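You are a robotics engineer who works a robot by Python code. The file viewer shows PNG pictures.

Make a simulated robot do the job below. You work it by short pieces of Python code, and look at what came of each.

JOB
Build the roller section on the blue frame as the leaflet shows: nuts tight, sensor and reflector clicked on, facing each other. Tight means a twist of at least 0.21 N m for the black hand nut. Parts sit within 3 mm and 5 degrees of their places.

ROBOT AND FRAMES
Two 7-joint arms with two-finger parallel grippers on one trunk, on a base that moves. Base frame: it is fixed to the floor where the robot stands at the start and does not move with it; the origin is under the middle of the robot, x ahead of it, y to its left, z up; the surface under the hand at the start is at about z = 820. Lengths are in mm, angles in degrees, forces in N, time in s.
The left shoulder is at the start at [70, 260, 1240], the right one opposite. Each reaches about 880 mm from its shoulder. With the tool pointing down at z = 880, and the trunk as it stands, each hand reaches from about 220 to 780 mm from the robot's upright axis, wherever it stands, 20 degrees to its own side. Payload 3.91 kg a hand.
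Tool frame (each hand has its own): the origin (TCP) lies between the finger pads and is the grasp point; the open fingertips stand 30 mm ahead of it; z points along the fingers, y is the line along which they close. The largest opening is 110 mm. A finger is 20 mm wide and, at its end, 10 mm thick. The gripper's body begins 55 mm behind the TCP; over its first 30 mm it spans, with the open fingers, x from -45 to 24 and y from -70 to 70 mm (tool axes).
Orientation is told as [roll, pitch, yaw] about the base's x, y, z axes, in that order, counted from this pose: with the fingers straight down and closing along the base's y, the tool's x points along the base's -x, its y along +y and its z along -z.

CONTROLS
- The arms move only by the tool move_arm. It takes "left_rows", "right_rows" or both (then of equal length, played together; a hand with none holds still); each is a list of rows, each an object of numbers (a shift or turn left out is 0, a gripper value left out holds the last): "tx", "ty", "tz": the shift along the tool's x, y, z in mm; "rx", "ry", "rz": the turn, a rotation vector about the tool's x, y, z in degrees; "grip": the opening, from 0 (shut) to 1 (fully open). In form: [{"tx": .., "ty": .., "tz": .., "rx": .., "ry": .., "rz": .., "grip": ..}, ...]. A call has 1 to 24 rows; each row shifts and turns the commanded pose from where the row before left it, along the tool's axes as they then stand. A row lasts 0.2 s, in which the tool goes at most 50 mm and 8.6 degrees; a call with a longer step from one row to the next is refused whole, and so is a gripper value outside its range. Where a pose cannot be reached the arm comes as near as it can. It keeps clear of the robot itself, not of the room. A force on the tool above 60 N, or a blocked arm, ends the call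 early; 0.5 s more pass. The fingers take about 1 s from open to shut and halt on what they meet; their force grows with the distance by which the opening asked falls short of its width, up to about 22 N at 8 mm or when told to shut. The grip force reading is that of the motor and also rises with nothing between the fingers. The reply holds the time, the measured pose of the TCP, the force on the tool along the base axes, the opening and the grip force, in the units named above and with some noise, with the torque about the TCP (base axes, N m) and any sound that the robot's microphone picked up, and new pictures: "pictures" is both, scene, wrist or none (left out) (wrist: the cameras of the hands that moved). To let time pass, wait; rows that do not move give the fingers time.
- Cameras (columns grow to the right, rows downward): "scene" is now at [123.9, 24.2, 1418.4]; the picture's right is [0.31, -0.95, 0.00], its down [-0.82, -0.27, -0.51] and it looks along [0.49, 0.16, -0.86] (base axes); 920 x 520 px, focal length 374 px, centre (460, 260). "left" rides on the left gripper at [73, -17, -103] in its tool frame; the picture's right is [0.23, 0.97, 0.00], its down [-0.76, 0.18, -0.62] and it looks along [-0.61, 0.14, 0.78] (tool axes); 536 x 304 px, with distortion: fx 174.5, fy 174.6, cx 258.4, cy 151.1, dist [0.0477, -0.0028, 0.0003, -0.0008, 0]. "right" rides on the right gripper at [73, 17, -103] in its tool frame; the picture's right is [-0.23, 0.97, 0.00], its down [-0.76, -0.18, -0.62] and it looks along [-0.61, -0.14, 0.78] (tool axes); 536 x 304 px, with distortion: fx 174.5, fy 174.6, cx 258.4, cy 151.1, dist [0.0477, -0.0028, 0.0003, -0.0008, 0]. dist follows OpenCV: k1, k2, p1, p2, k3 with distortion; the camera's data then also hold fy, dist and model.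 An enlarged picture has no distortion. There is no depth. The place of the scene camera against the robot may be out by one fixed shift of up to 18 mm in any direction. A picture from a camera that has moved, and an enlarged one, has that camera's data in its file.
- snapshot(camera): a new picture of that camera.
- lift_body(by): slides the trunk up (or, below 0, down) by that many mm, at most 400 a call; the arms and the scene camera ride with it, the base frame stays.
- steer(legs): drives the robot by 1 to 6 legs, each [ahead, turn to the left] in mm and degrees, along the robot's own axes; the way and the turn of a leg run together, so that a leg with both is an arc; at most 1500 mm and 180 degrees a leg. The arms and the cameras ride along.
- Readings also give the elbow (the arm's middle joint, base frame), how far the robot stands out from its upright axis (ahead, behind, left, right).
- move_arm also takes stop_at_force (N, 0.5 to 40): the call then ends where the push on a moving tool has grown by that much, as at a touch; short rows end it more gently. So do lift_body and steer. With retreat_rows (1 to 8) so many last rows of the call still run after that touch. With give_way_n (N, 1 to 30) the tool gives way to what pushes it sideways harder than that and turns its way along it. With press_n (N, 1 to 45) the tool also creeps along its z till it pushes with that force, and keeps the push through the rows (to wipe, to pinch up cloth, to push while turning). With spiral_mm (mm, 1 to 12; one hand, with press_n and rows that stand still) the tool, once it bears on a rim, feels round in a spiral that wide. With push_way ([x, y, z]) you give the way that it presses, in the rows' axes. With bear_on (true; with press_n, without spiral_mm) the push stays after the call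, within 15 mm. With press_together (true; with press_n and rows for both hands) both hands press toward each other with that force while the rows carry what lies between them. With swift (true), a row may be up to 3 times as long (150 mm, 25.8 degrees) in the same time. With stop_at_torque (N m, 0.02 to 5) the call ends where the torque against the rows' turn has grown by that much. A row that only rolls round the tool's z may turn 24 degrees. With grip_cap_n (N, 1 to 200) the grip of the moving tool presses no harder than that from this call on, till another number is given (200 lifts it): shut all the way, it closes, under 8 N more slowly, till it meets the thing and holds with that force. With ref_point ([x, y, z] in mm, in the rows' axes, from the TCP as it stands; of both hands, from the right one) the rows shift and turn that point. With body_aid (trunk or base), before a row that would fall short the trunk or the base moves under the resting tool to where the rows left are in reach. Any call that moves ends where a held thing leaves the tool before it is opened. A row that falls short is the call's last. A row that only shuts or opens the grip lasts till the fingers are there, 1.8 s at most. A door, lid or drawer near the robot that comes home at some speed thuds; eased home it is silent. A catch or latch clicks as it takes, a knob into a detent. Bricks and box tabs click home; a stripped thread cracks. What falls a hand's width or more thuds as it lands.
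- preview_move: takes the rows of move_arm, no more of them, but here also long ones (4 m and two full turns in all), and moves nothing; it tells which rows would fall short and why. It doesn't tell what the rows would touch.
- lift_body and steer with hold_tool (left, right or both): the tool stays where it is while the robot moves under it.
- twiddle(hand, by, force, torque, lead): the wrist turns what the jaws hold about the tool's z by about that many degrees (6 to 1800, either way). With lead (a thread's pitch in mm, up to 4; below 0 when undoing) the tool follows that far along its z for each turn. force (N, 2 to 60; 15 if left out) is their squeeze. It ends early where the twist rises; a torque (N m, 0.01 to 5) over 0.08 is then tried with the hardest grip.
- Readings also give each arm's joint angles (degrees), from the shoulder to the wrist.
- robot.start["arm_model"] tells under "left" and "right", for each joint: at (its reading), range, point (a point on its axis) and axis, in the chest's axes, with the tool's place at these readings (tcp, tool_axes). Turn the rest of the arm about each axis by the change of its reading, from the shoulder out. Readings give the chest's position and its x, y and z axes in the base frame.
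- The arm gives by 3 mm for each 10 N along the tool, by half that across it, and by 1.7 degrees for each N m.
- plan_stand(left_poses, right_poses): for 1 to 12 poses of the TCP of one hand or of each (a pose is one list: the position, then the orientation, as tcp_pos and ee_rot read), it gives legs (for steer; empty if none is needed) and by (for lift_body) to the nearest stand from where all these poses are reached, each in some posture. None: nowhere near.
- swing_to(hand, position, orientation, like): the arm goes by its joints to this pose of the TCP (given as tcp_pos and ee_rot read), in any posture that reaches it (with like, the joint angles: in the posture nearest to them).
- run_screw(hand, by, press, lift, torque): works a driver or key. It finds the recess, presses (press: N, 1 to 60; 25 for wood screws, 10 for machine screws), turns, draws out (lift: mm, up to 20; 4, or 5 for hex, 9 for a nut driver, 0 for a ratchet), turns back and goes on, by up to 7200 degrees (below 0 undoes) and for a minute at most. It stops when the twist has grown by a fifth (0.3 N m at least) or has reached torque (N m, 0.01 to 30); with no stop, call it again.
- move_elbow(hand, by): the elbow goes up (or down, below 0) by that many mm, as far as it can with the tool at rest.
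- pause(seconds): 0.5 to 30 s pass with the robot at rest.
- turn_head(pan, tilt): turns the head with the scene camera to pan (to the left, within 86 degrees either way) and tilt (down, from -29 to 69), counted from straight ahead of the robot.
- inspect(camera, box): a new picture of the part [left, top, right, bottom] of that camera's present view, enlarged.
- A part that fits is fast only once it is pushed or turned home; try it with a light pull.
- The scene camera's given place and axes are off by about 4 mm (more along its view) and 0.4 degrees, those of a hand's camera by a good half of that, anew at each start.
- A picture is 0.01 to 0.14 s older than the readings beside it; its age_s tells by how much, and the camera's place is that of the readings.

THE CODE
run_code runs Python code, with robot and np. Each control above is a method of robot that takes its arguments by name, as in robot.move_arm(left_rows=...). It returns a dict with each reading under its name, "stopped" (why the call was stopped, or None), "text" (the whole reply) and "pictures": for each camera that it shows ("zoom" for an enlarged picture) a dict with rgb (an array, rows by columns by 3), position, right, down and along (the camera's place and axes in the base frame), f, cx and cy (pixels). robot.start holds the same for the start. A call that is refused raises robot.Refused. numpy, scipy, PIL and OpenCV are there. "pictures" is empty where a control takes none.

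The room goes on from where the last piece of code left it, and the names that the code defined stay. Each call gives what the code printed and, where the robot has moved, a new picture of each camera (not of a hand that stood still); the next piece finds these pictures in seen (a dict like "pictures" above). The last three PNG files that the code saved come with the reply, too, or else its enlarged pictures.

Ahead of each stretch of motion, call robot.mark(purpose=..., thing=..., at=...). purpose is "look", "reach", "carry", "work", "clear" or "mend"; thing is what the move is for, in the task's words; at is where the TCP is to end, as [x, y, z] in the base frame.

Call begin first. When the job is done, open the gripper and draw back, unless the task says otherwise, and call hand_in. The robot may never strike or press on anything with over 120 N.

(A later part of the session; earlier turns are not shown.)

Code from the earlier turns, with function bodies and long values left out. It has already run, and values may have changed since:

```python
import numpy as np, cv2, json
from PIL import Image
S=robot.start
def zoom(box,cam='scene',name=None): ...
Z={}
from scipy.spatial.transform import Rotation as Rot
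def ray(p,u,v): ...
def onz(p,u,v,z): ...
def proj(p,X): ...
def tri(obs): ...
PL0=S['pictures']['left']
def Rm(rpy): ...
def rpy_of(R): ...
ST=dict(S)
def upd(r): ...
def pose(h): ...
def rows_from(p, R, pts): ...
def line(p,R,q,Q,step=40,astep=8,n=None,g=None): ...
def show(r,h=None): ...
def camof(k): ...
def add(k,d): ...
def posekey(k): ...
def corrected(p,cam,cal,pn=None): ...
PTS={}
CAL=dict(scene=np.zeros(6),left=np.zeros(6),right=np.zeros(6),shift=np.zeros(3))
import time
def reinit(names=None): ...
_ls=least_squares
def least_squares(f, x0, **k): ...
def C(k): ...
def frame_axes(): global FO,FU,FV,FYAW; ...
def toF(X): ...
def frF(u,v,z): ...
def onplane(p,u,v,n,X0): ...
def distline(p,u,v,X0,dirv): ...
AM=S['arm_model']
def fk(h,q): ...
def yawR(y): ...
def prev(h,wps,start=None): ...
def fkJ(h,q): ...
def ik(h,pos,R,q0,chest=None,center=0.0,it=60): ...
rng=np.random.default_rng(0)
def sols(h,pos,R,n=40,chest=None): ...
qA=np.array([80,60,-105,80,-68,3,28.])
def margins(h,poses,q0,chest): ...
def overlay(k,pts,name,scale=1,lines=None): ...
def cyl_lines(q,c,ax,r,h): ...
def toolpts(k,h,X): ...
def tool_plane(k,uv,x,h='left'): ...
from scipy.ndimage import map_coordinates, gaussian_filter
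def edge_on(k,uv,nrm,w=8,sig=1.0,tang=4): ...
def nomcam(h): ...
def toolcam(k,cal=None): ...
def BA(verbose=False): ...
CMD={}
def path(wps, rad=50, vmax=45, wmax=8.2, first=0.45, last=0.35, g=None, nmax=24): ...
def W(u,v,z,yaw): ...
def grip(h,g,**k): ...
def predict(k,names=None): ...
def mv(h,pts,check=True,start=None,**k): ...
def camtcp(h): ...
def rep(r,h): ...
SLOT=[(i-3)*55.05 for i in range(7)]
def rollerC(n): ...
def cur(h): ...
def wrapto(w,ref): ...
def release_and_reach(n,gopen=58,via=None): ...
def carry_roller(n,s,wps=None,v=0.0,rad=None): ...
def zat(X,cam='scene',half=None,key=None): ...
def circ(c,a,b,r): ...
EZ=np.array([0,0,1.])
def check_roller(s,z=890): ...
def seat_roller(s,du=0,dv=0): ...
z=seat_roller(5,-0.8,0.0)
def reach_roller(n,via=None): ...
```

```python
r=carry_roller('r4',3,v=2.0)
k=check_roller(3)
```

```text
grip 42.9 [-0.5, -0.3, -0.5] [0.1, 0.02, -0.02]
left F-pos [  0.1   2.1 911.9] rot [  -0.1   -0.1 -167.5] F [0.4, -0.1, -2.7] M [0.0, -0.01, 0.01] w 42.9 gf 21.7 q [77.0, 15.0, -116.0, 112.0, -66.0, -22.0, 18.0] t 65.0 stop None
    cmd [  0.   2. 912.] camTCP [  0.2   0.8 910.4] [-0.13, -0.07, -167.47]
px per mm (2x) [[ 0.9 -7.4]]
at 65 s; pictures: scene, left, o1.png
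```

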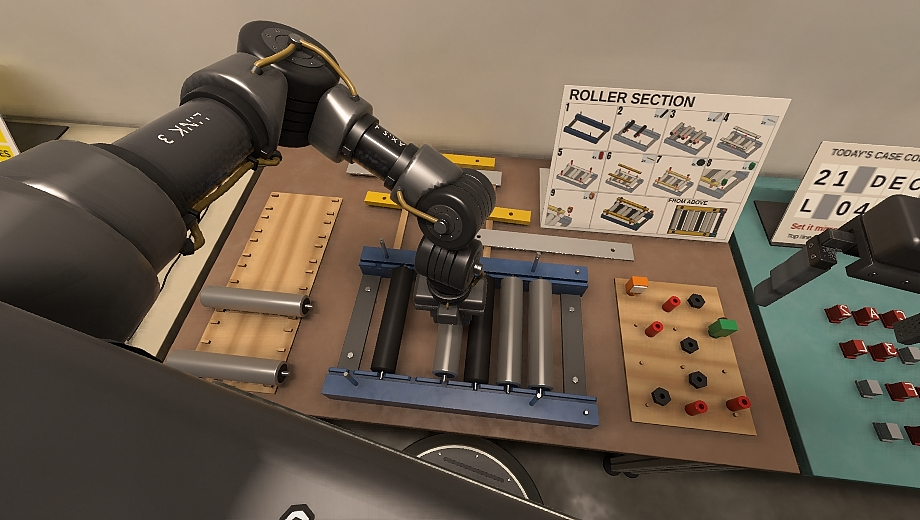

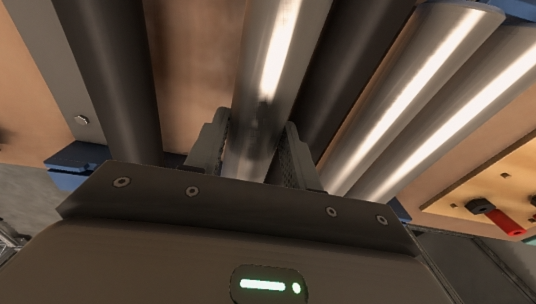

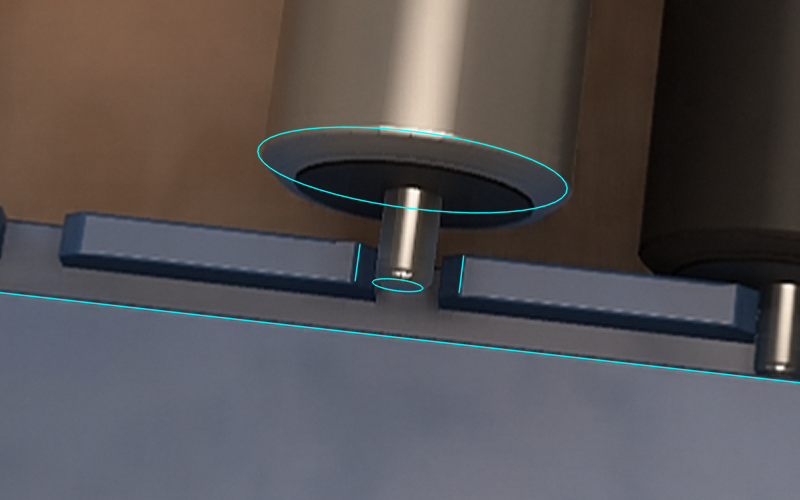

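```python
def let_go(w=46.2):
    f=toF(CMD['left'][0])
    robot.mark(purpose='clear',thing='grey roller',at=list(frF(f[0],f[1],935)))
    r=grip('left',w/110); print('open',r['left_width'],r['left_finger_force'],r['left_ft_force']); return r
z=seat_roller(3,-0.4,0.0)
if z<889.5:
    r=let_go()
    if r['left_finger_force']<2: r=reach_roller('r3')
```

```text
left F-pos [  0.5   2.1 887.3] rot [  -0.1    0.  -167.5] F [-0.6, -0.3, -2.3] M [-0.01, -0.03, 0.0] w 42.9 gf 22.0 q [74.0, 15.0, -117.0, 108.0, -64.0, -24.0, 14.0] t 67.1 stop stopped in row 8 (left hand): the force on the tool changed by as much as was asked; the commanded pose now lies on the row's line, as far along as the tool got
   > stopped in row 8 (left hand): the force on the tool changed by as much as was asked; the commanded pose now lies on the row's line, as far along as the tool got
    cmd [ -0.4   2.  887.3] camTCP [ -0.7   1.4 887.5] [-0.17, -0.13, -167.52]
open 45.7 0.0 [0.0, 0.3, 0.1]
left F-pos [-396.1   12.5  870.4] rot [  0.    0.  -77.7] F [0.6, -0.2, -0.3] M [-0.02, -0.02, 0.0] w 57.7 gf 0.0 q [71.0, 75.0, -122.0, 106.0, -41.0, -18.0, 37.0] t 71.5 stop None
    cmd [-395.5   12.7  870.6] camTCP [-396.    11.   869.9] [-0.04, -0.07, -77.72]
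at 72 s; pictures: scene, left
```

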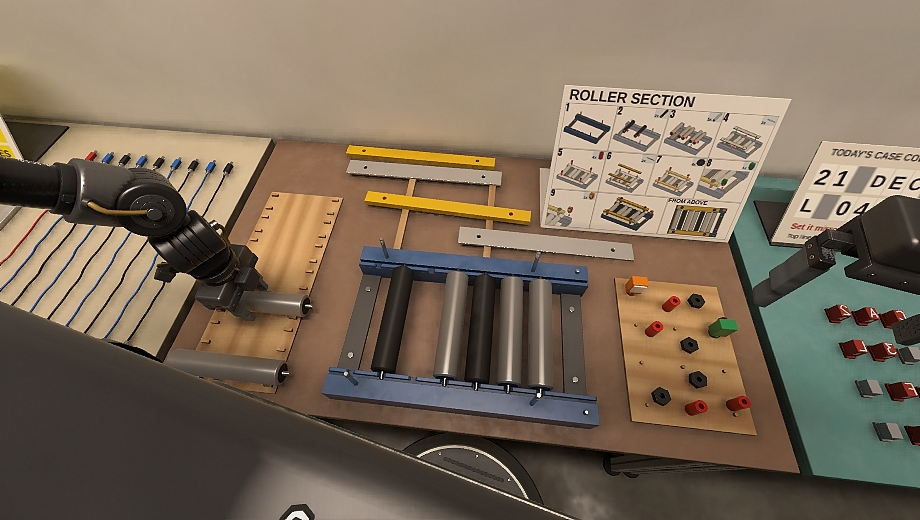

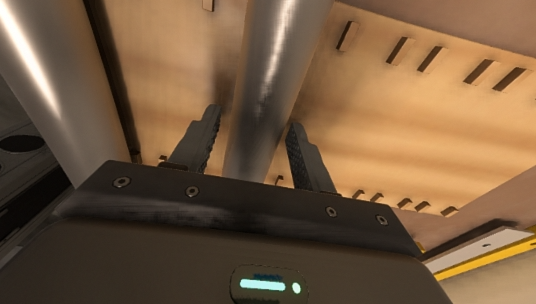

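```python
r=carry_roller('r3',2,v=1.8)
k=check_roller(2)
```

```text
grip 42.9 [0.6, 0.2, 0.4] [0.02, 0.01, 0.03]
left F-pos [-55.4   2.6 911.7] rot [   0.1    0.2 -167.7] F [0.2, -0.5, -3.5] M [0.0, -0.01, -0.03] w 42.9 gf 22.1 q [76.0, 24.0, -117.0, 118.0, -66.0, -26.0, 14.0] t 77.5 stop None
    cmd [-55.    1.8 912. ] camTCP [-56.2   2.9 911.8] [0.16, 0.19, -167.6]
px per mm (2x) [[ 1.3 -7.2]]
at 77 s; pictures: scene, left, o1.png
```

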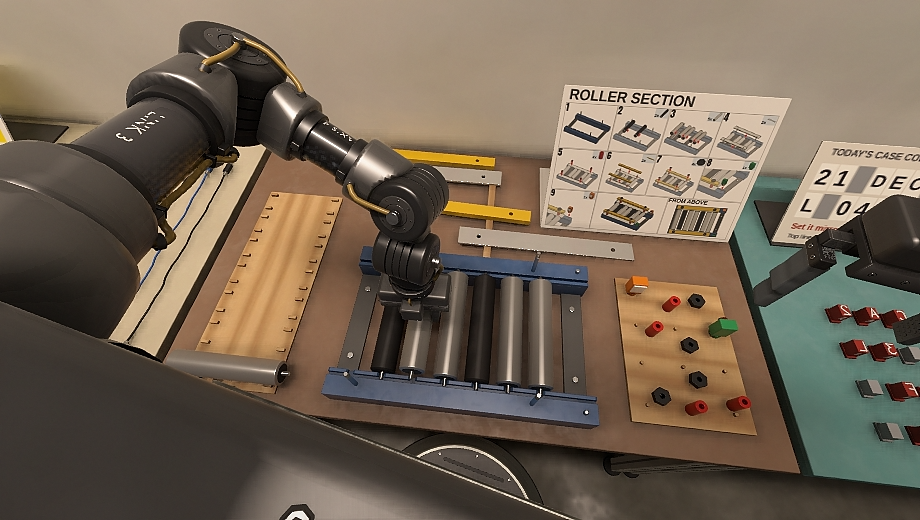

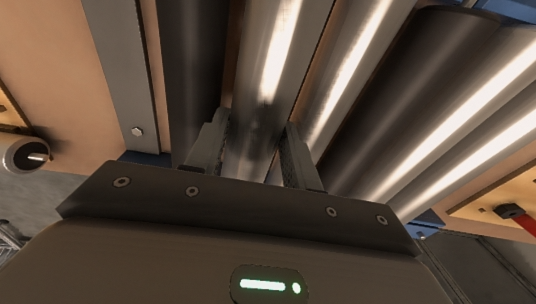

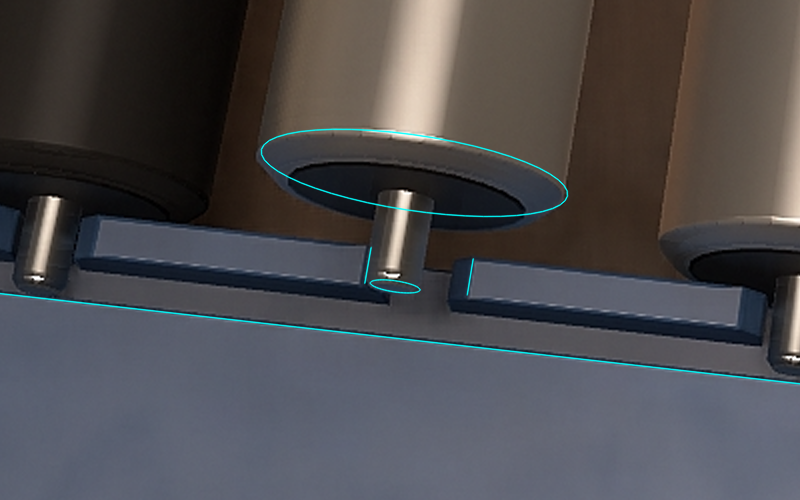

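```python
z=seat_roller(2,0.3,0.0)
if z<889.5:
    r=let_go()
    if r['left_finger_force']<2:
        c=rollerC('r1'); w0=wrapto(cur('left'),FYAW-180); f=toF(w0[:3])
        pts=path([w0,W(f[0],f[1],950,-180),W(-230,-5,940,-128),W(c[0],c[1],925,-90),W(c[0],c[1],870.6,-90)],rad=[33,70,24],first=0.25,last=0.25)
        pts=[(p,R,58/110 if i>2 else None) for i,(p,R,_) in enumerate(pts)]
        for p,R,_ in pts[-6:]: print(toF(p),rpy_of(R)[2])
        robot.mark(purpose='reach',thing='grey roller',at=pts[-1][0].tolist())
        r=mv('left',pts,pictures='both'); rep(r,'left')
```

```text
left F-pos [-53.2   1.3 886.2] rot [   0.1    0.1 -167.7] F [-0.3, 0.4, -2.3] M [-0.01, 0.02, -0.06] w 42.9 gf 22.2 q [73.0, 24.0, -117.0, 114.0, -64.0, -28.0, 10.0] t 79.8 stop stopped in row 8 (left hand): the force on the tool changed by as much as was asked; the commanded pose now lies on the row's line, as far along as the tool got
   > stopped in row 8 (left hand): the force on the tool changed by as much as was asked; the commanded pose now lies on the row's line, as far along as the tool got
    cmd [-54.7   1.8 886.2] camTCP [-55.2   2.  886.2] [0.19, 0.08, -167.62]
open 45.7 0.1 [0.6, -0.2, 0.2]
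[-301.9  -54.9  933.5] -99.32326327746684
[-336.6  -78.9  930.3] -91.35605163092842
[-371.3 -103.   927.2] -83.38883998438999
[-395.4 -119.7  904.5] -77.84891602761229
[-395.5 -119.8  881.5] -77.82901762453136
[-395.5 -119.8  870.6] -77.82901762453136
left F-pos [-396.7 -120.6  871.4] rot [ -0.1   0.  -77.8] F [1.4, -0.4, 0.3] M [0.0, 0.02, -0.01] w 58.1 gf 0.1 q [57.0, 85.0, -125.0, 122.0, -27.0, -32.0, 30.0] t 84.9 stop None
    cmd [-395.5 -119.8  870.6] camTCP [-398.  -120.9  869.9] [-0.02, -0.05, -77.63]
at 85 s; pictures: scene, left
```

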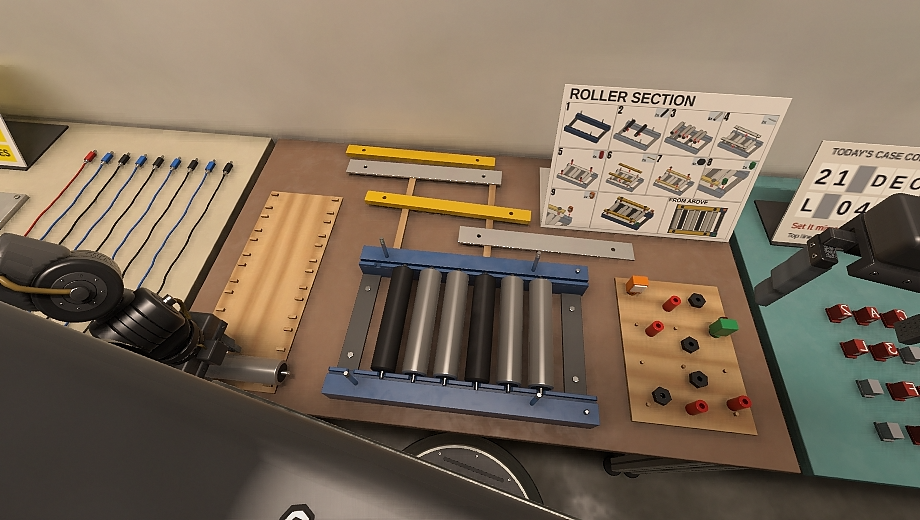

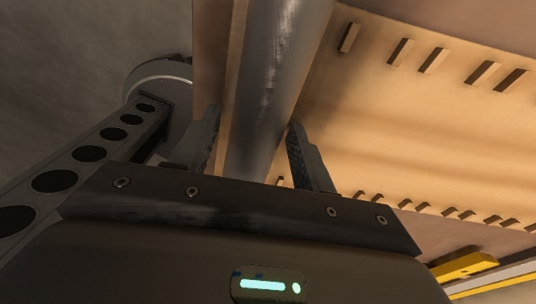

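```python
c=rollerC('r1')
pts=path([W(c[0],c[1],870.6,-90),W(c[0],c[1],925,-90),W(-320,2,948,-135),W(SLOT[0],2,948,-180),W(SLOT[0],2,912,-180)],rad=[30,70,25])
pv=robot.preview_move(left_rows=rows_from(*CMD['left'],pts))['text']; print(pv,len(pts))
if 'would fall' not in pv:
    robot.mark(purpose='reach',thing='grey roller',at=CMD['left'][0].tolist())
    r=grip('left',0); print('grip',r['left_width'],r['left_ft_force'],r['left_moment'])
    robot.mark(purpose='carry',thing='grey roller',at=pts[-1][0].tolist())
    r=mv('left',pts,check=False,pictures='both'); rep(r,'left')
    k=check_roller(0)
```

```text
every row is in reach 15
grip 43.1 [-0.2, 0.1, 0.1] [-0.21, 0.0, -0.01]
left F-pos [-164.5    0.9  912.2] rot [   0.3   -0.1 -167.8] F [0.9, -0.1, -3.6] M [-0.04, -0.04, -0.01] w 43.1 gf 21.7 q [70.0, 45.0, -110.0, 124.0, -68.0, -30.0, -2.0] t 89.8 stop None
    cmd [-165.1    2.   912. ] camTCP [-166.2    2.   912.8] [0.28, -0.12, -167.63]
px per mm (2x) [[ 1.9 -7.1]]
at 90 s; pictures: scene, left, o1.png
```

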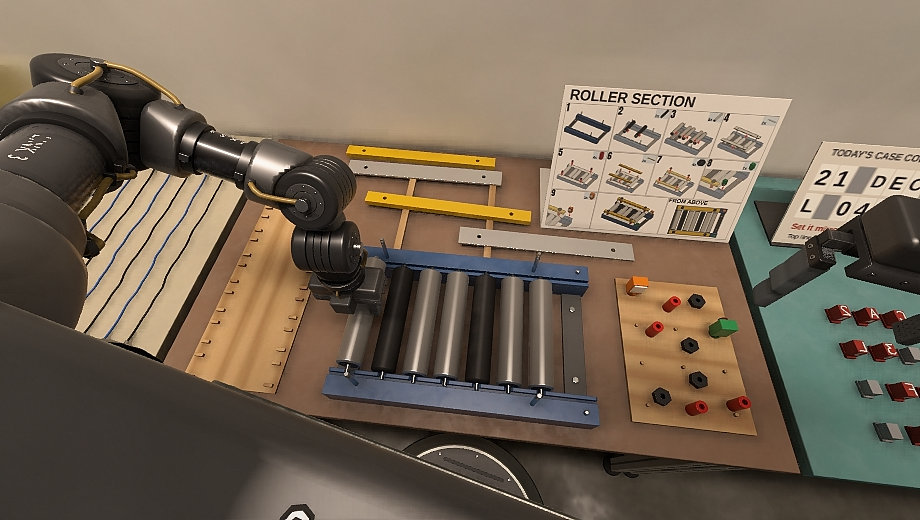

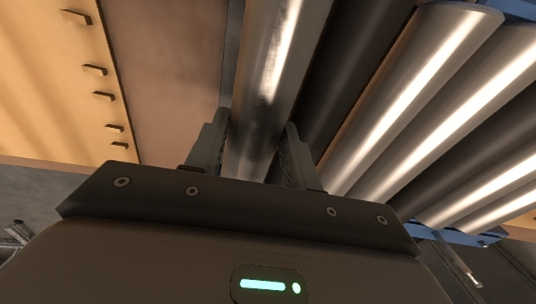

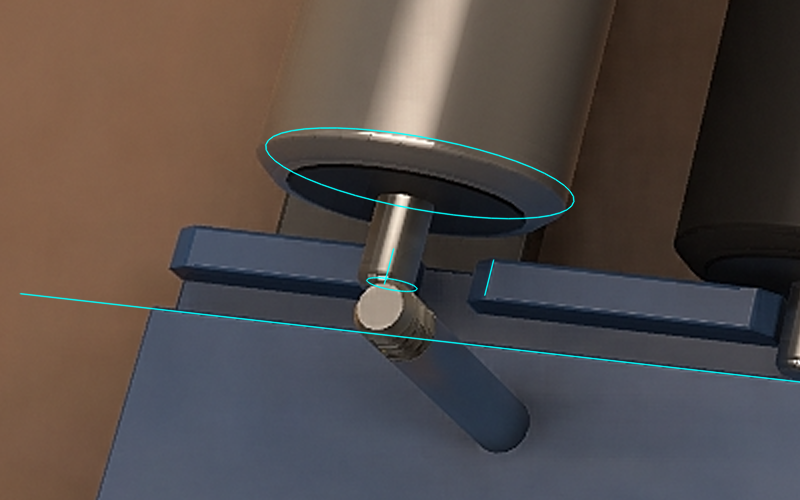

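```python
z=seat_roller(0,0.8,0.3)
if z<889.5:
    r=let_go()
Z['sw']=zoom([200,30,600,200])
Z['sw2']=zoom([330,400,630,520])
```

```text
left F-pos [-165.4    2.9  887. ] rot [   0.3   -0.1 -167.7] F [0.2, 0.0, -2.5] M [-0.04, 0.01, -0.03] w 43.1 gf 22.4 q [67.0, 44.0, -110.0, 119.0, -65.0, -32.0, -7.0] t 92.2 stop stopped in row 8 (left hand): the force on the tool changed by as much as was asked; the commanded pose now lies on the row's line, as far along as the tool got
   > stopped in row 8 (left hand): the force on the tool changed by as much as was asked; the commanded pose now lies on the row's line, as far along as the tool got
    cmd [-164.3    2.3  887. ] camTCP [-165.8    2.3  887.4] [0.34, -0.07, -167.44]
open 45.7 0.0 [0.7, 0.8, 1.2]
at 94 s; pictures: scene, left, 212_zoom.png, 213_zoom.png
```

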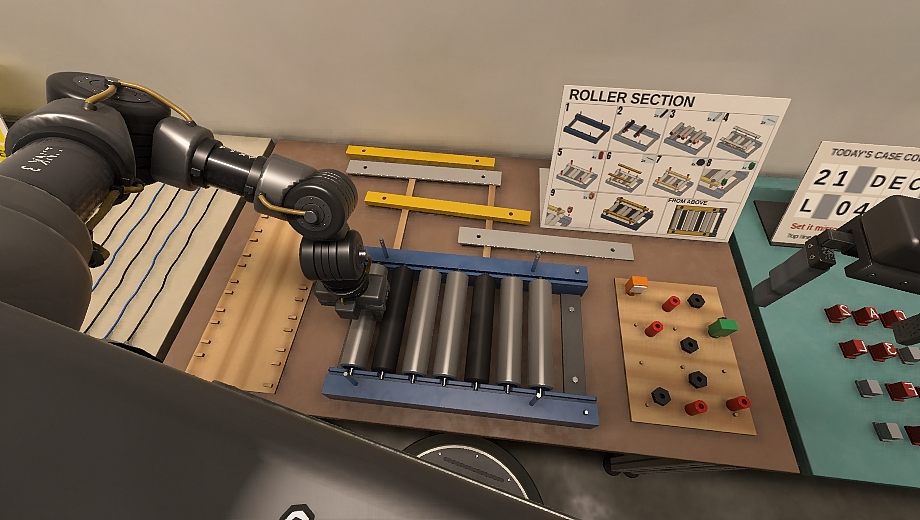

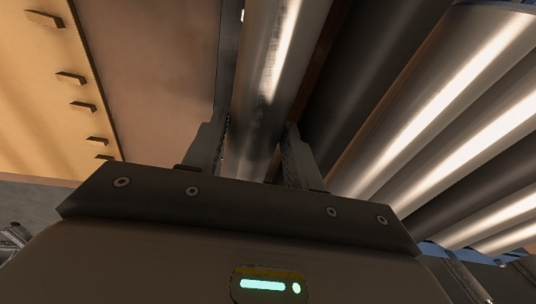

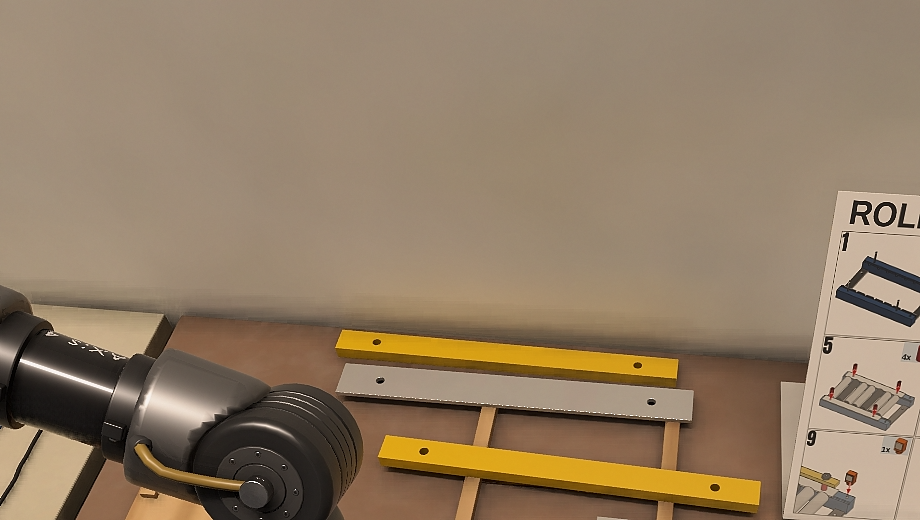

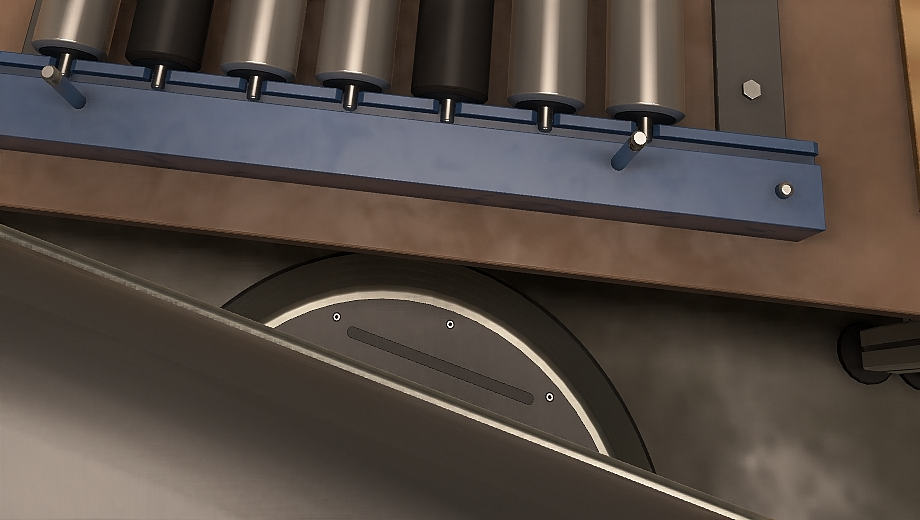

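```python
A=corrected(S['pictures']['scene'],'scene',CAL); B=C('sw'); Lc=corrected(PL0,'left',CAL)
def warp(q,v,us,zs):
    U,Zz=np.meshgrid(us,zs); X=FO+U.reshape(-1,1)*FU+v*FV+Zz.reshape(-1,1)*EZ
    uv=proj(q,X); im=q['rgb'].astype(float).mean(2)
    return map_coordinates(im,[uv[:,1],uv[:,0]],order=1,mode='nearest').reshape(U.shape)
us=np.arange(-220,130,3.); zs=np.arange(1080,870,-3.)
def bp(a): return gaussian_filter(np.log(a),3)-gaussian_filter(np.log(a),12)
for v in range(480,680,15):
    a=bp(warp(A,v,us,zs))[12:-12,12:-12]; b=bp(warp(B,v,us,zs))[12:-12,12:-12]
    print(v,round(float(np.corrcoef(a.ravel(),b.ravel())[0,1]),3),end=' | ')
a=bp(warp(A,530,us,zs)); b=bp(warp(B,530,us,zs))
Image.fromarray(np.clip(128+np.hstack([a,b])*6000,0,255).astype(np.uint8)).resize((940,280)).save('o1.png')
print(); print('edge',toF(onz(B,185,316,820.7)),toF(onz(B,790,361,820.7)),'next table',toF(onz(B,30,305,820.7)))
q=C('sw2'); print('front edge',toF(onz(q,5,207,820.7)),toF(onz(q,900,313,820.7)))
```

```text
480 0.936 | 495 0.865 | 510 0.842 | 525 0.807 | 540 0.768 | 555 0.698 | 570 0.62 | 585 0.546 | 600 0.451 | 615 0.37 | 630 0.269 | 645 0.139 | 660 0.039 | 675 -0.05 | 
edge [-535.   498.   820.7] [182.6 499.1 820.7] next table [-728.2  496.7  820.7]
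front edge [-192.9 -180.9  820.7] [ 313.2 -180.4  820.7]
at 94 s; pictures: o1.png
```

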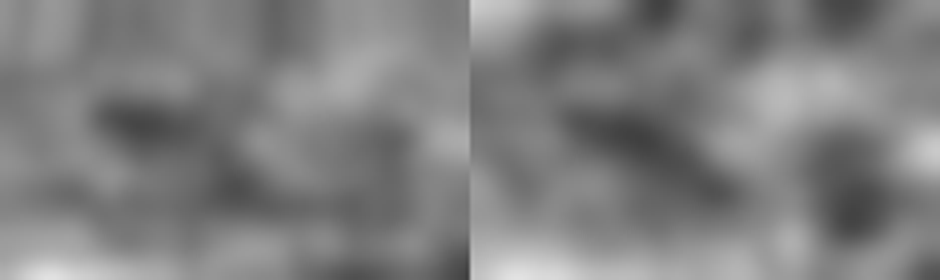

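```python
def ctr(s): return (PTS[s+'l']+PTS[s+'r'])/2
for s in('g1','g2','y1','y2'): print(s,ctr(s),toF(ctr(s)),toF(PTS[s+'l']),toF(PTS[s+'r']))
print('chest edge ray at table height',onz(C('sw2'),470,408,820),onz(C('sw2'),250,320,820), 'axis v',toF([1,-0.4,0]))
def tiltR(yaw,ax,deg): return Rot.from_rotvec(np.radians(deg)*np.array(ax)).as_matrix()@yawR(yaw)
Ry2=tiltR(FYAW-90,FU,10); print(Ry2[:,2]@FV)
ST4=dict(nl=(-150.1,-128.2),nr=(150.1,-128.2),fl=(-150.1,128.2),fr=(150.1,128.2))
def at(n,z): p=PTS[n].copy(); p[2]=z; return p
def atc(s,z): p=ctr(s); p[2]=z; return p
PLs=[('g2',atc('g2',862),yawR(FYAW-90)),('y2',atc('y2',852)-5*FV,Ry2),('y1',atc('y1',864),yawR(FYAW-90)),('far',frF(0,128,985),yawR(FYAW-90)),('farlow',frF(0,128,910),yawR(FYAW-90)),('near',frF(0,-128,975),yawR(FYAW-90))]
PRs=[('g1',atc('g1',856),yawR(FYAW+90)),('near',frF(0,-128,980),yawR(FYAW+90))]+[(n,frF(*ST4[n],z),yawR(FYAW+180)) for n,z in(('fl',925),('fl',985),('fr',985),('nl',985),('nr',985))]+[(n,at(n,900),yawR(FYAW+120)) for n in('sp1','sp2','nutA','nutD')]+[('pegn',at('peg_n',945),yawR(FYAW+180)),('pegf',at('peg_f',920),yawR(FYAW+180))]
for dx,hd in((0,0),(50,0),(40,0),(40,3)):
    for tz in(1220,1280,1340,1400):
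        ch=(np.array([dx,0,tz],float),hd)
        print(dx,hd,tz,'L',margins('left',PLs,qA,ch),' R',margins('right',PRs,qA,ch))
```

```text
g1 [630.  -10.6 832.8] [183.4 223.8 832.8] [ 33.6 222.1 838.8] [333.2 225.6 826.8]
g2 [741.7 323.9 837.6] [-120.   403.6  837.6] [-270.   403.7  837.6] [ 30.  403.5 837.5]
y1 [650.5 230.2 846.3] [-47.6 294.6 846.3] [-197.5  302.3  846.3] [102.2 287.  846.3]
y2 [795.1 355.7 834.5] [-139.8  462.4  834.5] [-289.8  465.1  834.5] [ 10.2 459.7 834.5]
chest edge ray at table height [144.4 -10.7 820. ] [146.  116.1 820. ] axis v [  40.8 -388.9    0. ]
0.17364817766693033
0 0 1220 L g2:X163 y2:X174 y1:14 far:17 farlow:17 near:X59  R g1:6 near:X7 fl:X276 fl:X257 fr:17 nl:X167 nr:2 sp1:9 sp2:11 nutA:8 nutD:14 pegn:X31 pegf:17
0 0 1280 L g2:X163 y2:X173 y1:15 far:17 farlow:17 near:X29  R g1:2 near:X18 fl:X300 fl:X276 fr:17 nl:X182 nr:5 sp1:14 sp2:14 nutA:15 nutD:16 pegn:0 pegf:17
0 0 1340 L g2:X172 y2:X174 y1:20 far:17 farlow:17 near:2  R g1:X103 near:X18 fl:X329 fl:X300 fr:16 nl:X190 nr:11 sp1:17 sp2:18 nutA:16 nutD:18 pegn:8 pegf:17
0 0 1400 L g2:X172 y2:X177 y1:X29 far:17 farlow:18 near:11  R g1:X209 near:X9 fl:X283 fl:X329 fr:16 nl:X188 nr:15 sp1:20 sp2:22 nutA:19 nutD:20 pegn:14 pegf:17
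50 0 1220 L g2:12 y2:0 y1:16 far:18 farlow:17 near:X115  R g1:15 near:X43 fl:X251 fl:X235 fr:19 nl:X191 nr:X32 sp1:X4 sp2:9 nutA:X9 nutD:14 pegn:X97 pegf:18
50 0 1280 L g2:X4 y2:X91 y1:17 far:17 farlow:17 near:X75  R g1:14 near:X54 fl:X273 fl:X251 fr:18 nl:X209 nr:X8 sp1:6 sp2:13 nutA:5 nutD:16 pegn:X51 pegf:17
50 0 1340 L g2:X106 y2:X140 y1:18 far:17 farlow:17 near:X24  R g1:9 near:X51 fl:X302 fl:X273 fr:17 nl:X213 nr:4 sp1:15 sp2:18 nutA:14 nutD:18 pegn:1 pegf:17
50 0 1400 L g2:X162 y2:X158 y1:20 far:17 farlow:18 near:5  R g1:X18 near:X37 fl:X338 fl:X302 fr:16 nl:X208 nr:11 sp1:20 sp2:23 nutA:18 nutD:21 pegn:11 pegf:18
40 0 1220 L g2:1 y2:X59 y1:15 far:17 farlow:17 near:X104  R g1:14 near:X35 fl:X256 fl:X239 fr:19 nl:X186 nr:X22 sp1:1 sp2:10 nutA:0 nutD:14 pegn:X84 pegf:18
40 0 1280 L g2:X58 y2:X141 y1:17 far:17 farlow:17 near:X69  R g1:12 near:X46 fl:X278 fl:X256 fr:18 nl:X203 nr:0 sp1:8 sp2:13 nutA:7 nutD:16 pegn:X40 pegf:17
40 0 1340 L g2:X148 y2:X162 y1:18 far:17 farlow:17 near:X17  R g1:5 near:X44 fl:X308 fl:X278 fr:17 nl:X209 nr:5 sp1:16 sp2:18 nutA:15 nutD:18 pegn:2 pegf:17
40 0 1400 L g2:X165 y2:X161 y1:20 far:17 farlow:18 near:6  R g1:X74 near:X31 fl:X343 fl:X308 fr:16 nl:X203 nr:12 sp1:20 sp2:23 nutA:18 nutD:20 pegn:12 pegf:18
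40 3 1220 L g2:X64 y2:X130 y1:15 far:18 farlow:17 near:X85  R g1:15 near:X24 fl:X227 fl:X212 fr:19 nl:X170 nr:X40 sp1:X7 sp2:8 nutA:X14 nutD:14 pegn:X105 pegf:17
40 3 1280 L g2:X122 y2:X144 y1:16 far:17 farlow:17 near:X52  R g1:15 near:X35 fl:X249 fl:X227 fr:18 nl:X186 nr:X16 sp1:6 sp2:13 nutA:5 nutD:16 pegn:X58 pegf:17
40 3 1340 L g2:X152 y2:X170 y1:17 far:17 farlow:17 near:X3  R g1:14 near:X33 fl:X278 fl:X249 fr:17 nl:X192 nr:3 sp1:15 sp2:18 nutA:14 nutD:18 pegn:0 pegf:17
40 3 1400 L g2:X172 y2:X171 y1:19 far:17 farlow:18 near:8  R g1:4 near:X20 fl:X314 fl:X278 fr:17 nl:X185 nr:11 sp1:21 sp2:24 nutA:19 nutD:21 pegn:10 pegf:18
at 94 s; pictures: none, as the robot has not moved
```

```python
import scipy.optimize as so
def ik2(h,pos,R,q0,chest,m=3.0):
    cp,cy=chest; Rc=Rot.from_euler('z',cy,degrees=True).as_matrix(); pos=Rc.T@(np.array(pos)-cp); R=Rc.T@R
    rg=np.array(AM[h]['range']); lo=rg[:,0]+m; hi=rg[:,1]-m
    def f(q):
        x,Q,J,P=fkJ(h,q); return np.concatenate([x-pos,200*Rot.from_matrix(Q@R.T).as_rotvec()])
    s=_ls(f,np.clip(q0,lo+.1,hi-.1),jac=lambda q:np.radians(fkJ(h,q)[2]),bounds=(lo,hi),max_nfev=40)
    return s.x,np.linalg.norm(s.fun)
SEEDS=[np.array(s,float) for s in([80,30,-110,80,-60,0,0],[85,0,-110,30,-50,30,0],[80,60,-115,120,-50,-25,0],[90,-15,-70,50,-70,30,0],[100,-10,-130,60,-50,-30,0])]
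def best(h,pos,R,chest,m=3.0):
    b=(None,1e9)
    for s in SEEDS:
        for j7 in(-80,60):
            s=s.copy(); s[6]=j7; q,e=ik2(h,pos,R,s,chest,m)
            if e<b[1]: b=(q,e)
            if e<0.3: return b
    return b
def table(h,poses,chest): return ' '.join('%s:%s'%(l,'ok' if e<0.5 else 'X%d'%e) for l,p,R in poses for q,e in[best(h,p,R,chest)])
PLs+=[(n,frF(*ST4[n],z),yawR(FYAW-150)) for n,z in(('fl',985),('nl',975))]
t0=time.time()
for dx,hd in((0,0),(45,0),(0,15),(0,-12)):
    for tz in(1180,1280,1380):
        ch=(np.array([dx,0,tz],float),hd)
        print(dx,hd,tz,'L',table('left',PLs,ch),' R',table('right',PRs,ch))
print(time.time()-t0)
```

```text
0 0 1180 L g2:X22 y2:X12 y1:ok far:ok farlow:ok near:X37 fl:ok nl:X109  R g1:ok near:X7 fl:X101 fl:X100 fr:ok nl:X95 nr:ok sp1:ok sp2:ok nutA:ok nutD:ok pegn:X28 pegf:ok
0 0 1280 L g2:X32 y2:X44 y1:ok far:ok farlow:ok near:X20 fl:ok nl:X85  R g1:ok near:X15 fl:X103 fl:X102 fr:ok nl:X97 nr:ok sp1:ok sp2:ok nutA:ok nutD:ok pegn:X3 pegf:ok
0 0 1380 L g2:X46 y2:X67 y1:ok far:ok farlow:ok near:ok fl:ok nl:X33  R g1:X5 near:X10 fl:X105 fl:X103 fr:ok nl:X84 nr:ok sp1:ok sp2:ok nutA:ok nutD:ok pegn:ok pegf:ok
45 0 1180 L g2:ok y2:ok y1:ok far:ok farlow:ok near:X60 fl:ok nl:X141  R g1:ok near:X24 fl:X99 fl:X98 fr:ok nl:X110 nr:X22 sp1:X17 sp2:ok nutA:X20 nutD:ok pegn:X55 pegf:ok
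45 0 1280 L g2:X5 y2:X1 y1:ok far:ok farlow:ok near:X42 fl:ok nl:X112  R g1:ok near:X33 fl:X99 fl:X99 fr:ok nl:X111 nr:X9 sp1:ok sp2:ok nutA:ok nutD:ok pegn:X29 pegf:ok
45 0 1380 L g2:X15 y2:X34 y1:ok far:ok farlow:ok near:ok fl:ok nl:X54  R g1:ok near:X25 fl:X99 fl:X99 fr:ok nl:X93 nr:ok sp1:ok sp2:ok nutA:ok nutD:ok pegn:ok pegf:ok
0 15 1180 L g2:X46 y2:X64 y1:ok far:ok farlow:ok near:ok fl:ok nl:X56  R g1:ok near:ok fl:X32 fl:X32 fr:ok nl:X43 nr:X46 sp1:X27 sp2:ok nutA:X33 nutD:ok pegn:X78 pegf:ok
0 15 1280 L g2:X65 y2:X85 y1:ok far:ok farlow:ok near:ok fl:ok nl:X38  R g1:ok near:ok fl:X35 fl:X33 fr:ok nl:X47 nr:X31 sp1:ok sp2:ok nutA:ok nutD:ok pegn:X49 pegf:ok
0 15 1380 L g2:X95 y2:X119 y1:X29 far:ok farlow:ok near:ok fl:ok nl:ok  R g1:ok near:ok fl:X42 fl:X38 fr:ok nl:X41 nr:ok sp1:ok sp2:ok nutA:ok nutD:ok pegn:ok pegf:ok
0 -12 1180 L g2:ok y2:ok y1:ok far:ok farlow:ok near:X74 fl:ok nl:X149  R g1:X41 near:X40 fl:X158 fl:X157 fr:X1 nl:X136 nr:ok sp1:ok sp2:ok nutA:ok nutD:ok pegn:ok pegf:ok
0 -12 1280 L g2:X0 y2:X9 y1:ok far:ok farlow:ok near:X55 fl:ok nl:X118  R g1:X43 near:X46 fl:X156 fl:X158 fr:X2 nl:X135 nr:ok sp1:ok sp2:ok nutA:ok nutD:ok pegn:ok pegf:ok
0 -12 1380 L g2:X21 y2:X31 y1:ok far:ok farlow:ok near:X9 fl:ok nl:X58  R g1:X57 near:X33 fl:X154 fl:X155 fr:X7 nl:X113 nr:ok sp1:ok sp2:ok nutA:ok nutD:ok pegn:ok pegf:ok
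26.48574733734131
at 94 s; pictures: none, as the robot has not moved
```

```python
def reachmap(h,N=3000000,m=5):
    M=AM[h]; rg=np.array(M['range']); ax=np.array(M['axis'],float); ax/=np.linalg.norm(ax,axis=1)[:,None]; pt=np.array(M['point'],float); a0=np.array(M['at'])
    G=np.zeros((70,90,50),bool)
    for rep_ in range(N//250000):
        n=250000
        q=np.stack([rng.uniform(20,140,n),rng.uniform(-23+m,100,n),rng.uniform(-147+m,-50,n),rng.uniform(15,144-m,n)],1)
        R=np.tile(np.eye(3),(n,1,1)); t=np.zeros((n,3))
        def step(R,t,i,qi):
            Ri=Rot.from_rotvec(np.radians(qi-a0[i])[:,None]*ax[i]).as_matrix()
            return R@Ri,np.einsum('nij,nj->ni',R,pt[i]-Ri@pt[i])+t
        for i in range(4): R,t=step(R,t,i,q[:,i])
        d=np.einsum('nji,j->ni',R,np.array([0,0,-1.]))  # wanted tool z in link-4 reference frame
        z0=np.array(M['tool_axes'][2],float)
        R5=Rot.from_rotvec(np.radians(0-a0[4])*ax[4]).as_matrix(); R6=Rot.from_rotvec(np.radians(0-a0[5])*ax[5]).as_matrix()
        zz=R5@R6@z0; a5=ax[4]; a6=R5@ax[5]
        s6=np.sign(np.cross(a6,zz)@a5); s5=np.sign(np.cross(a5,zz)@a6)
        q6=np.degrees(np.arcsin(np.clip(d@a5,-1,1)))*s6; q5=np.degrees(np.arctan2((d@a6)*s5,d@zz))
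        ok=np.abs(q5)<84-m
        R,t=step(R,t,4,q5); R,t=step(R,t,5,q6)
        x=np.einsum('nij,j->ni',R,np.array(M['tcp'],float))+t; ok&=(R@z0)[:,2]<-0.999
        idx=np.floor((x[ok]-[-100,-900 if h=='right' else -450,-750])/15).astype(int); idx=idx[(idx>=0).all(1)&(idx<G.shape).all(1)]
        G[tuple(idx.T)]=True
    from scipy.ndimage import binary_closing,distance_transform_edt as edt
    G=binary_closing(G,iterations=1)
    return (edt(G)-edt(~G))*15
RM={h:reachmap(h) for h in('left','right')}
def depth(h,X,bx,by,hd,tz):
    c,s=np.cos(np.radians(hd)),np.sin(np.radians(hd)); X=np.atleast_2d(X)-[bx,by,tz]
    Y=np.stack([c*X[:,0]+s*X[:,1],-s*X[:,0]+c*X[:,1],X[:,2]],1)
    return map_coordinates(RM[h],((Y-[-100,-900 if h=='right' else -450,-750])/15-0.5).T,order=1,mode='nearest')-7
RT=[('g1',atc('g1',856)),('near',frF(0,-128,980)),('nearlo',frF(0,-128,905))]+[(n+str(z),frF(*ST4[n],z)) for n in ST4 for z in(925,985)]+[(n,at(n,880)) for n in('sp1','sp2','sp3','sp4','nutA','nutB','nutC','nutD')]+[('pegn',at('peg_n',940)),('pegf',at('peg_f',915))]
XR=np.array([x for l,x in RT]); res_=[]
for bx in range(-200,61,20):
    for by in range(-100,361,20):
        if toF([bx,by,0])[1]>-375: continue
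        for hd in range(0,61,5):
            for tz in(1300,1340,1370,1400,1425):
                d=depth('right',XR,bx,by,hd,tz); res_.append((d.min(),bx,by,hd,tz,RT[d.argmin()][0]))
res_.sort(reverse=True)
for r_ in res_[:12]: print(r_)
for hd in(20,30,35,40,45):
    for tz in(1300,1371,1425): print(hd,tz,dict(zip([l for l,x in RT],depth('right',XR,0,0,hd,tz).astype(int).tolist())))
```

```text
(np.float64(19.09139149330487), -160, 0, 50, 1425, 'g1')
(np.float64(18.915718388978778), -160, -40, 55, 1425, 'nr985')
(np.float64(18.747797492818663), -140, -40, 50, 1425, 'nr985')
(np.float64(17.339453818764895), -160, 60, 50, 1425, 'nr985')
(np.float64(16.4480296894142), -160, 20, 50, 1425, 'nr985')
(np.float64(16.072761403814805), -160, 80, 45, 1425, 'g1')
(np.float64(15.979604603110186), -140, 80, 40, 1425, 'g1')
(np.float64(15.852777866446942), -120, 20, 40, 1425, 'nr985')
(np.float64(15.752979377942083), -160, 60, 45, 1425, 'g1')
(np.float64(15.663088379803845), -140, 0, 45, 1425, 'g1')
(np.float64(15.503352120559946), -180, -80, 60, 1400, 'nr985')
(np.float64(15.362989947845541), -180, 0, 50, 1400, 'g1')
20 1300 {'g1': 85, 'near': 26, 'nearlo': 34, 'nl925': -79, 'nl985': -78, 'nr925': -35, 'nr985': -67, 'fl925': -42, 'fl985': -35, 'fr925': 166, 'fr985': 143, 'sp1': 25, 'sp2': 64, 'sp3': 102, 'sp4': 157, 'nutA': 17, 'nutB': 66, 'nutC': 107, 'nutD': 160, 'pegn': -78, 'pegf': 155}
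20 1371 {'g1': 56, 'near': 34, 'nearlo': 49, 'nl925': -64, 'nl985': -74, 'nr925': 25, 'nr985': -29, 'fl925': -50, 'fl985': -42, 'fr925': 160, 'fr985': 169, 'sp1': 77, 'sp2': 109, 'sp3': 145, 'sp4': 175, 'nutA': 70, 'nutB': 112, 'nutC': 151, 'nutD': 147, 'pegn': -23, 'pegf': 169}
20 1425 {'g1': 33, 'near': 46, 'nearlo': 69, 'nl925': -59, 'nl985': -64, 'nr925': 66, 'nr985': 21, 'fl925': -56, 'fl985': -48, 'fr925': 133, 'fr985': 162, 'sp1': 121, 'sp2': 147, 'sp3': 181, 'sp4': 145, 'nutA': 113, 'nutB': 151, 'nutC': 185, 'nutD': 118, 'pegn': 27, 'pegf': 146}
30 1300 {'g1': 127, 'near': 18, 'nearlo': 49, 'nl925': -27, 'nl985': -26, 'nr925': -61, 'nr985': -103, 'fl925': 37, 'fl985': 47, 'fr925': 124, 'fr985': 98, 'sp1': 19, 'sp2': -18, 'sp3': 80, 'sp4': 110, 'nutA': -2, 'nutB': 39, 'nutC': 74, 'nutD': 110, 'pegn': -106, 'pegf': 118}
30 1371 {'g1': 99, 'near': 48, 'nearlo': 74, 'nl925': -13, 'nl985': -27, 'nr925': -12, 'nr985': -54, 'fl925': 27, 'fl985': 38, 'fr925': 155, 'fr985': 129, 'sp1': 71, 'sp2': 50, 'sp3': 123, 'sp4': 175, 'nutA': 58, 'nutB': 88, 'nutC': 121, 'nutD': 160, 'pegn': -48, 'pegf': 154}
30 1425 {'g1': 71, 'near': 65, 'nearlo': 93, 'nl925': 0, 'nl985': -16, 'nr925': 42, 'nr985': -20, 'fl925': 15, 'fl985': 27, 'fr925': 176, 'fr985': 152, 'sp1': 114, 'sp2': 100, 'sp3': 162, 'sp4': 172, 'nutA': 102, 'nutB': 130, 'nutC': 159, 'nutD': 142, 'pegn': 9, 'pegf': 179}
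35 1300 {'g1': 149, 'near': -8, 'nearlo': 40, 'nl925': 12, 'nl985': 13, 'nr925': -78, 'nr985': -118, 'fl925': 71, 'fl985': 81, 'fr925': 100, 'fr985': 82, 'sp1': 10, 'sp2': -37, 'sp3': 70, 'sp4': 89, 'nutA': 1, 'nutB': 13, 'nutC': 37, 'nutD': 73, 'pegn': -116, 'pegf': 98}
35 1371 {'g1': 113, 'near': 38, 'nearlo': 77, 'nl925': 18, 'nl985': 12, 'nr925': -22, 'nr985': -71, 'fl925': 55, 'fl985': 70, 'fr925': 137, 'fr985': 105, 'sp1': 66, 'sp2': 40, 'sp3': 115, 'sp4': 136, 'nutA': 54, 'nutB': 62, 'nutC': 85, 'nutD': 119, 'pegn': -52, 'pegf': 138}
35 1425 {'g1': 91, 'near': 65, 'nearlo': 101, 'nl925': 25, 'nl985': 17, 'nr925': 35, 'nr985': -28, 'fl925': 38, 'fl985': 57, 'fr925': 173, 'fr985': 133, 'sp1': 110, 'sp2': 88, 'sp3': 157, 'sp4': 174, 'nutA': 99, 'nutB': 107, 'nutC': 129, 'nutD': 148, 'pegn': 2, 'pegf': 172}
40 1300 {'g1': 170, 'near': -30, 'nearlo': 24, 'nl925': 35, 'nl985': 36, 'nr925': -94, 'nr985': -136, 'fl925': 105, 'fl985': 115, 'fr925': 86, 'fr985': 61, 'sp1': -7, 'sp2': -45, 'sp3': 49, 'sp4': 49, 'nutA': -2, 'nutB': -22, 'nutC': -1, 'nutD': 30, 'pegn': -123, 'pegf': 83}
40 1371 {'g1': 136, 'near': 21, 'nearlo': 66, 'nl925': 45, 'nl985': 36, 'nr925': -33, 'nr985': -85, 'fl925': 85, 'fl985': 103, 'fr925': 123, 'fr985': 91, 'sp1': 53, 'sp2': 28, 'sp3': 96, 'sp4': 99, 'nutA': 52, 'nutB': 45, 'nutC': 59, 'nutD': 83, 'pegn': -59, 'pegf': 124}
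40 1425 {'g1': 106, 'near': 53, 'nearlo': 102, 'nl925': 50, 'nl985': 44, 'nr925': 24, 'nr985': -39, 'fl925': 63, 'fl985': 88, 'fr925': 156, 'fr985': 120, 'sp1': 87, 'sp2': 77, 'sp3': 136, 'sp4': 140, 'nutA': 100, 'nutB': 97, 'nutC': 105, 'nutD': 128, 'pegn': 2, 'pegf': 158}
45 1300 {'g1': 176, 'near': -47, 'nearlo': 8, 'nl925': 58, 'nl985': 58, 'nr925': -106, 'nr985': -153, 'fl925': 134, 'fl985': 145, 'fr925': 66, 'fr985': 43, 'sp1': -9, 'sp2': -39, 'sp3': 16, 'sp4': 14, 'nutA': 4, 'nutB': -37, 'nutC': -34, 'nutD': -7, 'pegn': -126, 'pegf': 70}
45 1371 {'g1': 156, 'near': 3, 'nearlo': 54, 'nl925': 71, 'nl985': 59, 'nr925': -42, 'nr985': -96, 'fl925': 110, 'fl985': 131, 'fr925': 107, 'fr985': 72, 'sp1': 47, 'sp2': 30, 'sp3': 66, 'sp4': 66, 'nutA': 57, 'nutB': 38, 'nutC': 40, 'nutD': 52, 'pegn': -62, 'pegf': 113}
45 1425 {'g1': 123, 'near': 40, 'nearlo': 94, 'nl925': 77, 'nl985': 70, 'nr925': 19, 'nr985': -47, 'fl925': 89, 'fl985': 113, 'fr925': 143, 'fr985': 104, 'sp1': 50, 'sp2': 40, 'sp3': 112, 'sp4': 111, 'nutA': 82, 'nutB': 83, 'nutC': 89, 'nutD': 101, 'pegn': 2, 'pegf': 148}
at 94 s; pictures: none, as the robot has not moved
```

```python
LT=[('g2',atc('g2',862)),('g2up',atc('g2',930)),('y2t',atc('y2',850)-40*FV),('y2up',atc('y2',920)-50*FV),('far',frF(0,128,990)),('farlo',frF(0,128,905))]
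for hd in(-15,-18,-22):
    for tz in(1220,1260,1300): print(hd,tz,dict(zip([l for l,x in LT],depth('left',[x for l,x in LT],0,0,hd,tz).astype(int).tolist())))
def as_if(X,R,bx,by,hd,tz):
    # pose relative to a planned stand -> same chest-relative pose at the present stand
    Rc=Rot.from_euler('z',hd,degrees=True).as_matrix(); cy=np.degrees(np.arctan2(ST['chest axes'][0][1],ST['chest axes'][0][0])); Rn=Rot.from_euler('z',cy,degrees=True).as_matrix()
    return Rn@Rc.T@(np.array(X)-[bx,by,tz])+np.array(ST['chest position']),Rn@Rc.T@R
for stand in[(-130,-20,42,1410),(-130,20,42,1410),(-150,-30,47,1410),(-120,40,38,1410)]:
    d=depth('right',XR,*stand); print(stand,dict(zip([l for l,x in RT],d.astype(int).tolist())))
    seq=[(at('sp4',990),FYAW+90),(at('sp4',990),FYAW+160),(frF(150,128,990),FYAW+180),(frF(-150,128,990),FYAW+180),(frF(-150,128,925),FYAW+180),(frF(-150,-128,985),FYAW+180),(frF(-150,-128,925),FYAW+180),(frF(150,-128,985),FYAW+180),(frF(150,-128,925),FYAW+180),(at('peg_n',920),FYAW+180),(at('nutA',870),FYAW+150),(at('sp2',880),FYAW+150)]
    print(prev('right',[as_if(p,yawR(y),*stand) for p,y in seq])['text'])
for uv,k in(((15,13),'l3_s1'),((452,112),'l3_s2')):
    q=toolcam(k); print(onplane(q,*uv,np.array([1,0,0.]),[23.8,0,0]))
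```

```text
-15 1220 {'g2': 20, 'g2up': 24, 'y2t': 8, 'y2up': 20, 'far': 64, 'farlo': 86}
-15 1260 {'g2': 16, 'g2up': 21, 'y2t': -15, 'y2up': 16, 'far': 77, 'farlo': 98}
-15 1300 {'g2': 2, 'g2up': 18, 'y2t': -22, 'y2up': 14, 'far': 83, 'farlo': 117}
-18 1220 {'g2': 28, 'g2up': 38, 'y2t': 9, 'y2up': 29, 'far': 52, 'farlo': 74}
-18 1260 {'g2': 26, 'g2up': 36, 'y2t': 8, 'y2up': 24, 'far': 63, 'farlo': 89}
-18 1300 {'g2': 18, 'g2up': 27, 'y2t': 5, 'y2up': 22, 'far': 72, 'farlo': 108}
-22 1220 {'g2': 47, 'g2up': 47, 'y2t': 28, 'y2up': 42, 'far': 41, 'farlo': 59}
-22 1260 {'g2': 41, 'g2up': 47, 'y2t': 24, 'y2up': 42, 'far': 44, 'farlo': 73}
-22 1300 {'g2': 31, 'g2up': 46, 'y2t': 8, 'y2up': 35, 'far': 58, 'farlo': 90}
(-130, -20, 42, 1410) {'g1': 16, 'near': 82, 'nearlo': 131, 'nl925': 134, 'nl985': 140, 'nr925': 57, 'nr985': 13, 'fl925': 9, 'fl985': 26, 'fr925': 121, 'fr985': 149, 'sp1': 90, 'sp2': 73, 'sp3': 159, 'sp4': 111, 'nutA': 113, 'nutB': 98, 'nutC': 127, 'nutD': 75, 'pegn': 39, 'pegf': 125}
right hand would fall short: row 1, 2, 3, 4, 5, 6, 7, 8, 9, 10, 11, 12 (row 1: joint 5, 7 at its end (1 is at the shoulder); short by 477.0 mm and 60.0 degrees; another posture of the arm reaches the last pose; with body_aid the robot looks for a place from which the rows are in reach)
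(-130, 20, 42, 1410) {'g1': 28, 'near': 54, 'nearlo': 106, 'nl925': 171, 'nl985': 144, 'nr925': 47, 'nr985': 5, 'fl925': 29, 'fl985': 54, 'fr925': 135, 'fr985': 160, 'sp1': 70, 'sp2': 67, 'sp3': 141, 'sp4': 101, 'nutA': 98, 'nutB': 84, 'nutC': 113, 'nutD': 65, 'pegn': 37, 'pegf': 134}
right hand would fall short: row 1, 2, 3, 4, 5, 6, 7, 8, 9, 10, 11, 12 (row 1: joint 5, 7 at its end (1 is at the shoulder); short by 504.0 mm and 60.0 degrees; another posture of the arm reaches the last pose; with body_aid the robot looks for a place from which the rows are in reach)
(-150, -30, 47, 1410) {'g1': 17, 'near': 77, 'nearlo': 126, 'nl925': 153, 'nl985': 169, 'nr925': 61, 'nr985': 17, 'fl925': 7, 'fl985': 23, 'fr925': 121, 'fr985': 144, 'sp1': 73, 'sp2': 65, 'sp3': 138, 'sp4': 101, 'nutA': 99, 'nutB': 82, 'nutC': 108, 'nutD': 68, 'pegn': 40, 'pegf': 124}
right hand would fall short: row 1, 2, 3, 4, 5, 6, 7, 8, 9, 10, 11, 12 (row 1: joint 5, 7 at its end (1 is at the shoulder); short by 509.0 mm and 55.0 degrees; another posture of the arm reaches the last pose; with body_aid the robot looks for a place from which the rows are in reach)
(-120, 40, 38, 1410) {'g1': 25, 'near': 54, 'nearlo': 106, 'nl925': 154, 'nl985': 137, 'nr925': 48, 'nr985': 5, 'fl925': 35, 'fl985': 55, 'fr925': 133, 'fr985': 161, 'sp1': 79, 'sp2': 75, 'sp3': 151, 'sp4': 100, 'nutA': 106, 'nutB': 93, 'nutC': 126, 'nutD': 61, 'pegn': 37, 'pegf': 131}
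right hand would fall short: row 1, 2, 3, 4, 5, 6, 7, 8, 9, 10, 11, 12 (row 1: joint 5, 7 at its end (1 is at the shoulder); short by 490.0 mm and 64.0 degrees; another posture of the arm reaches the last pose; with body_aid the robot looks for a place from which the rows are in reach)
[ 23.8 -54.  -57.2]
[ 23.8  53.6 -57.6]
at 94 s; pictures: scene
```

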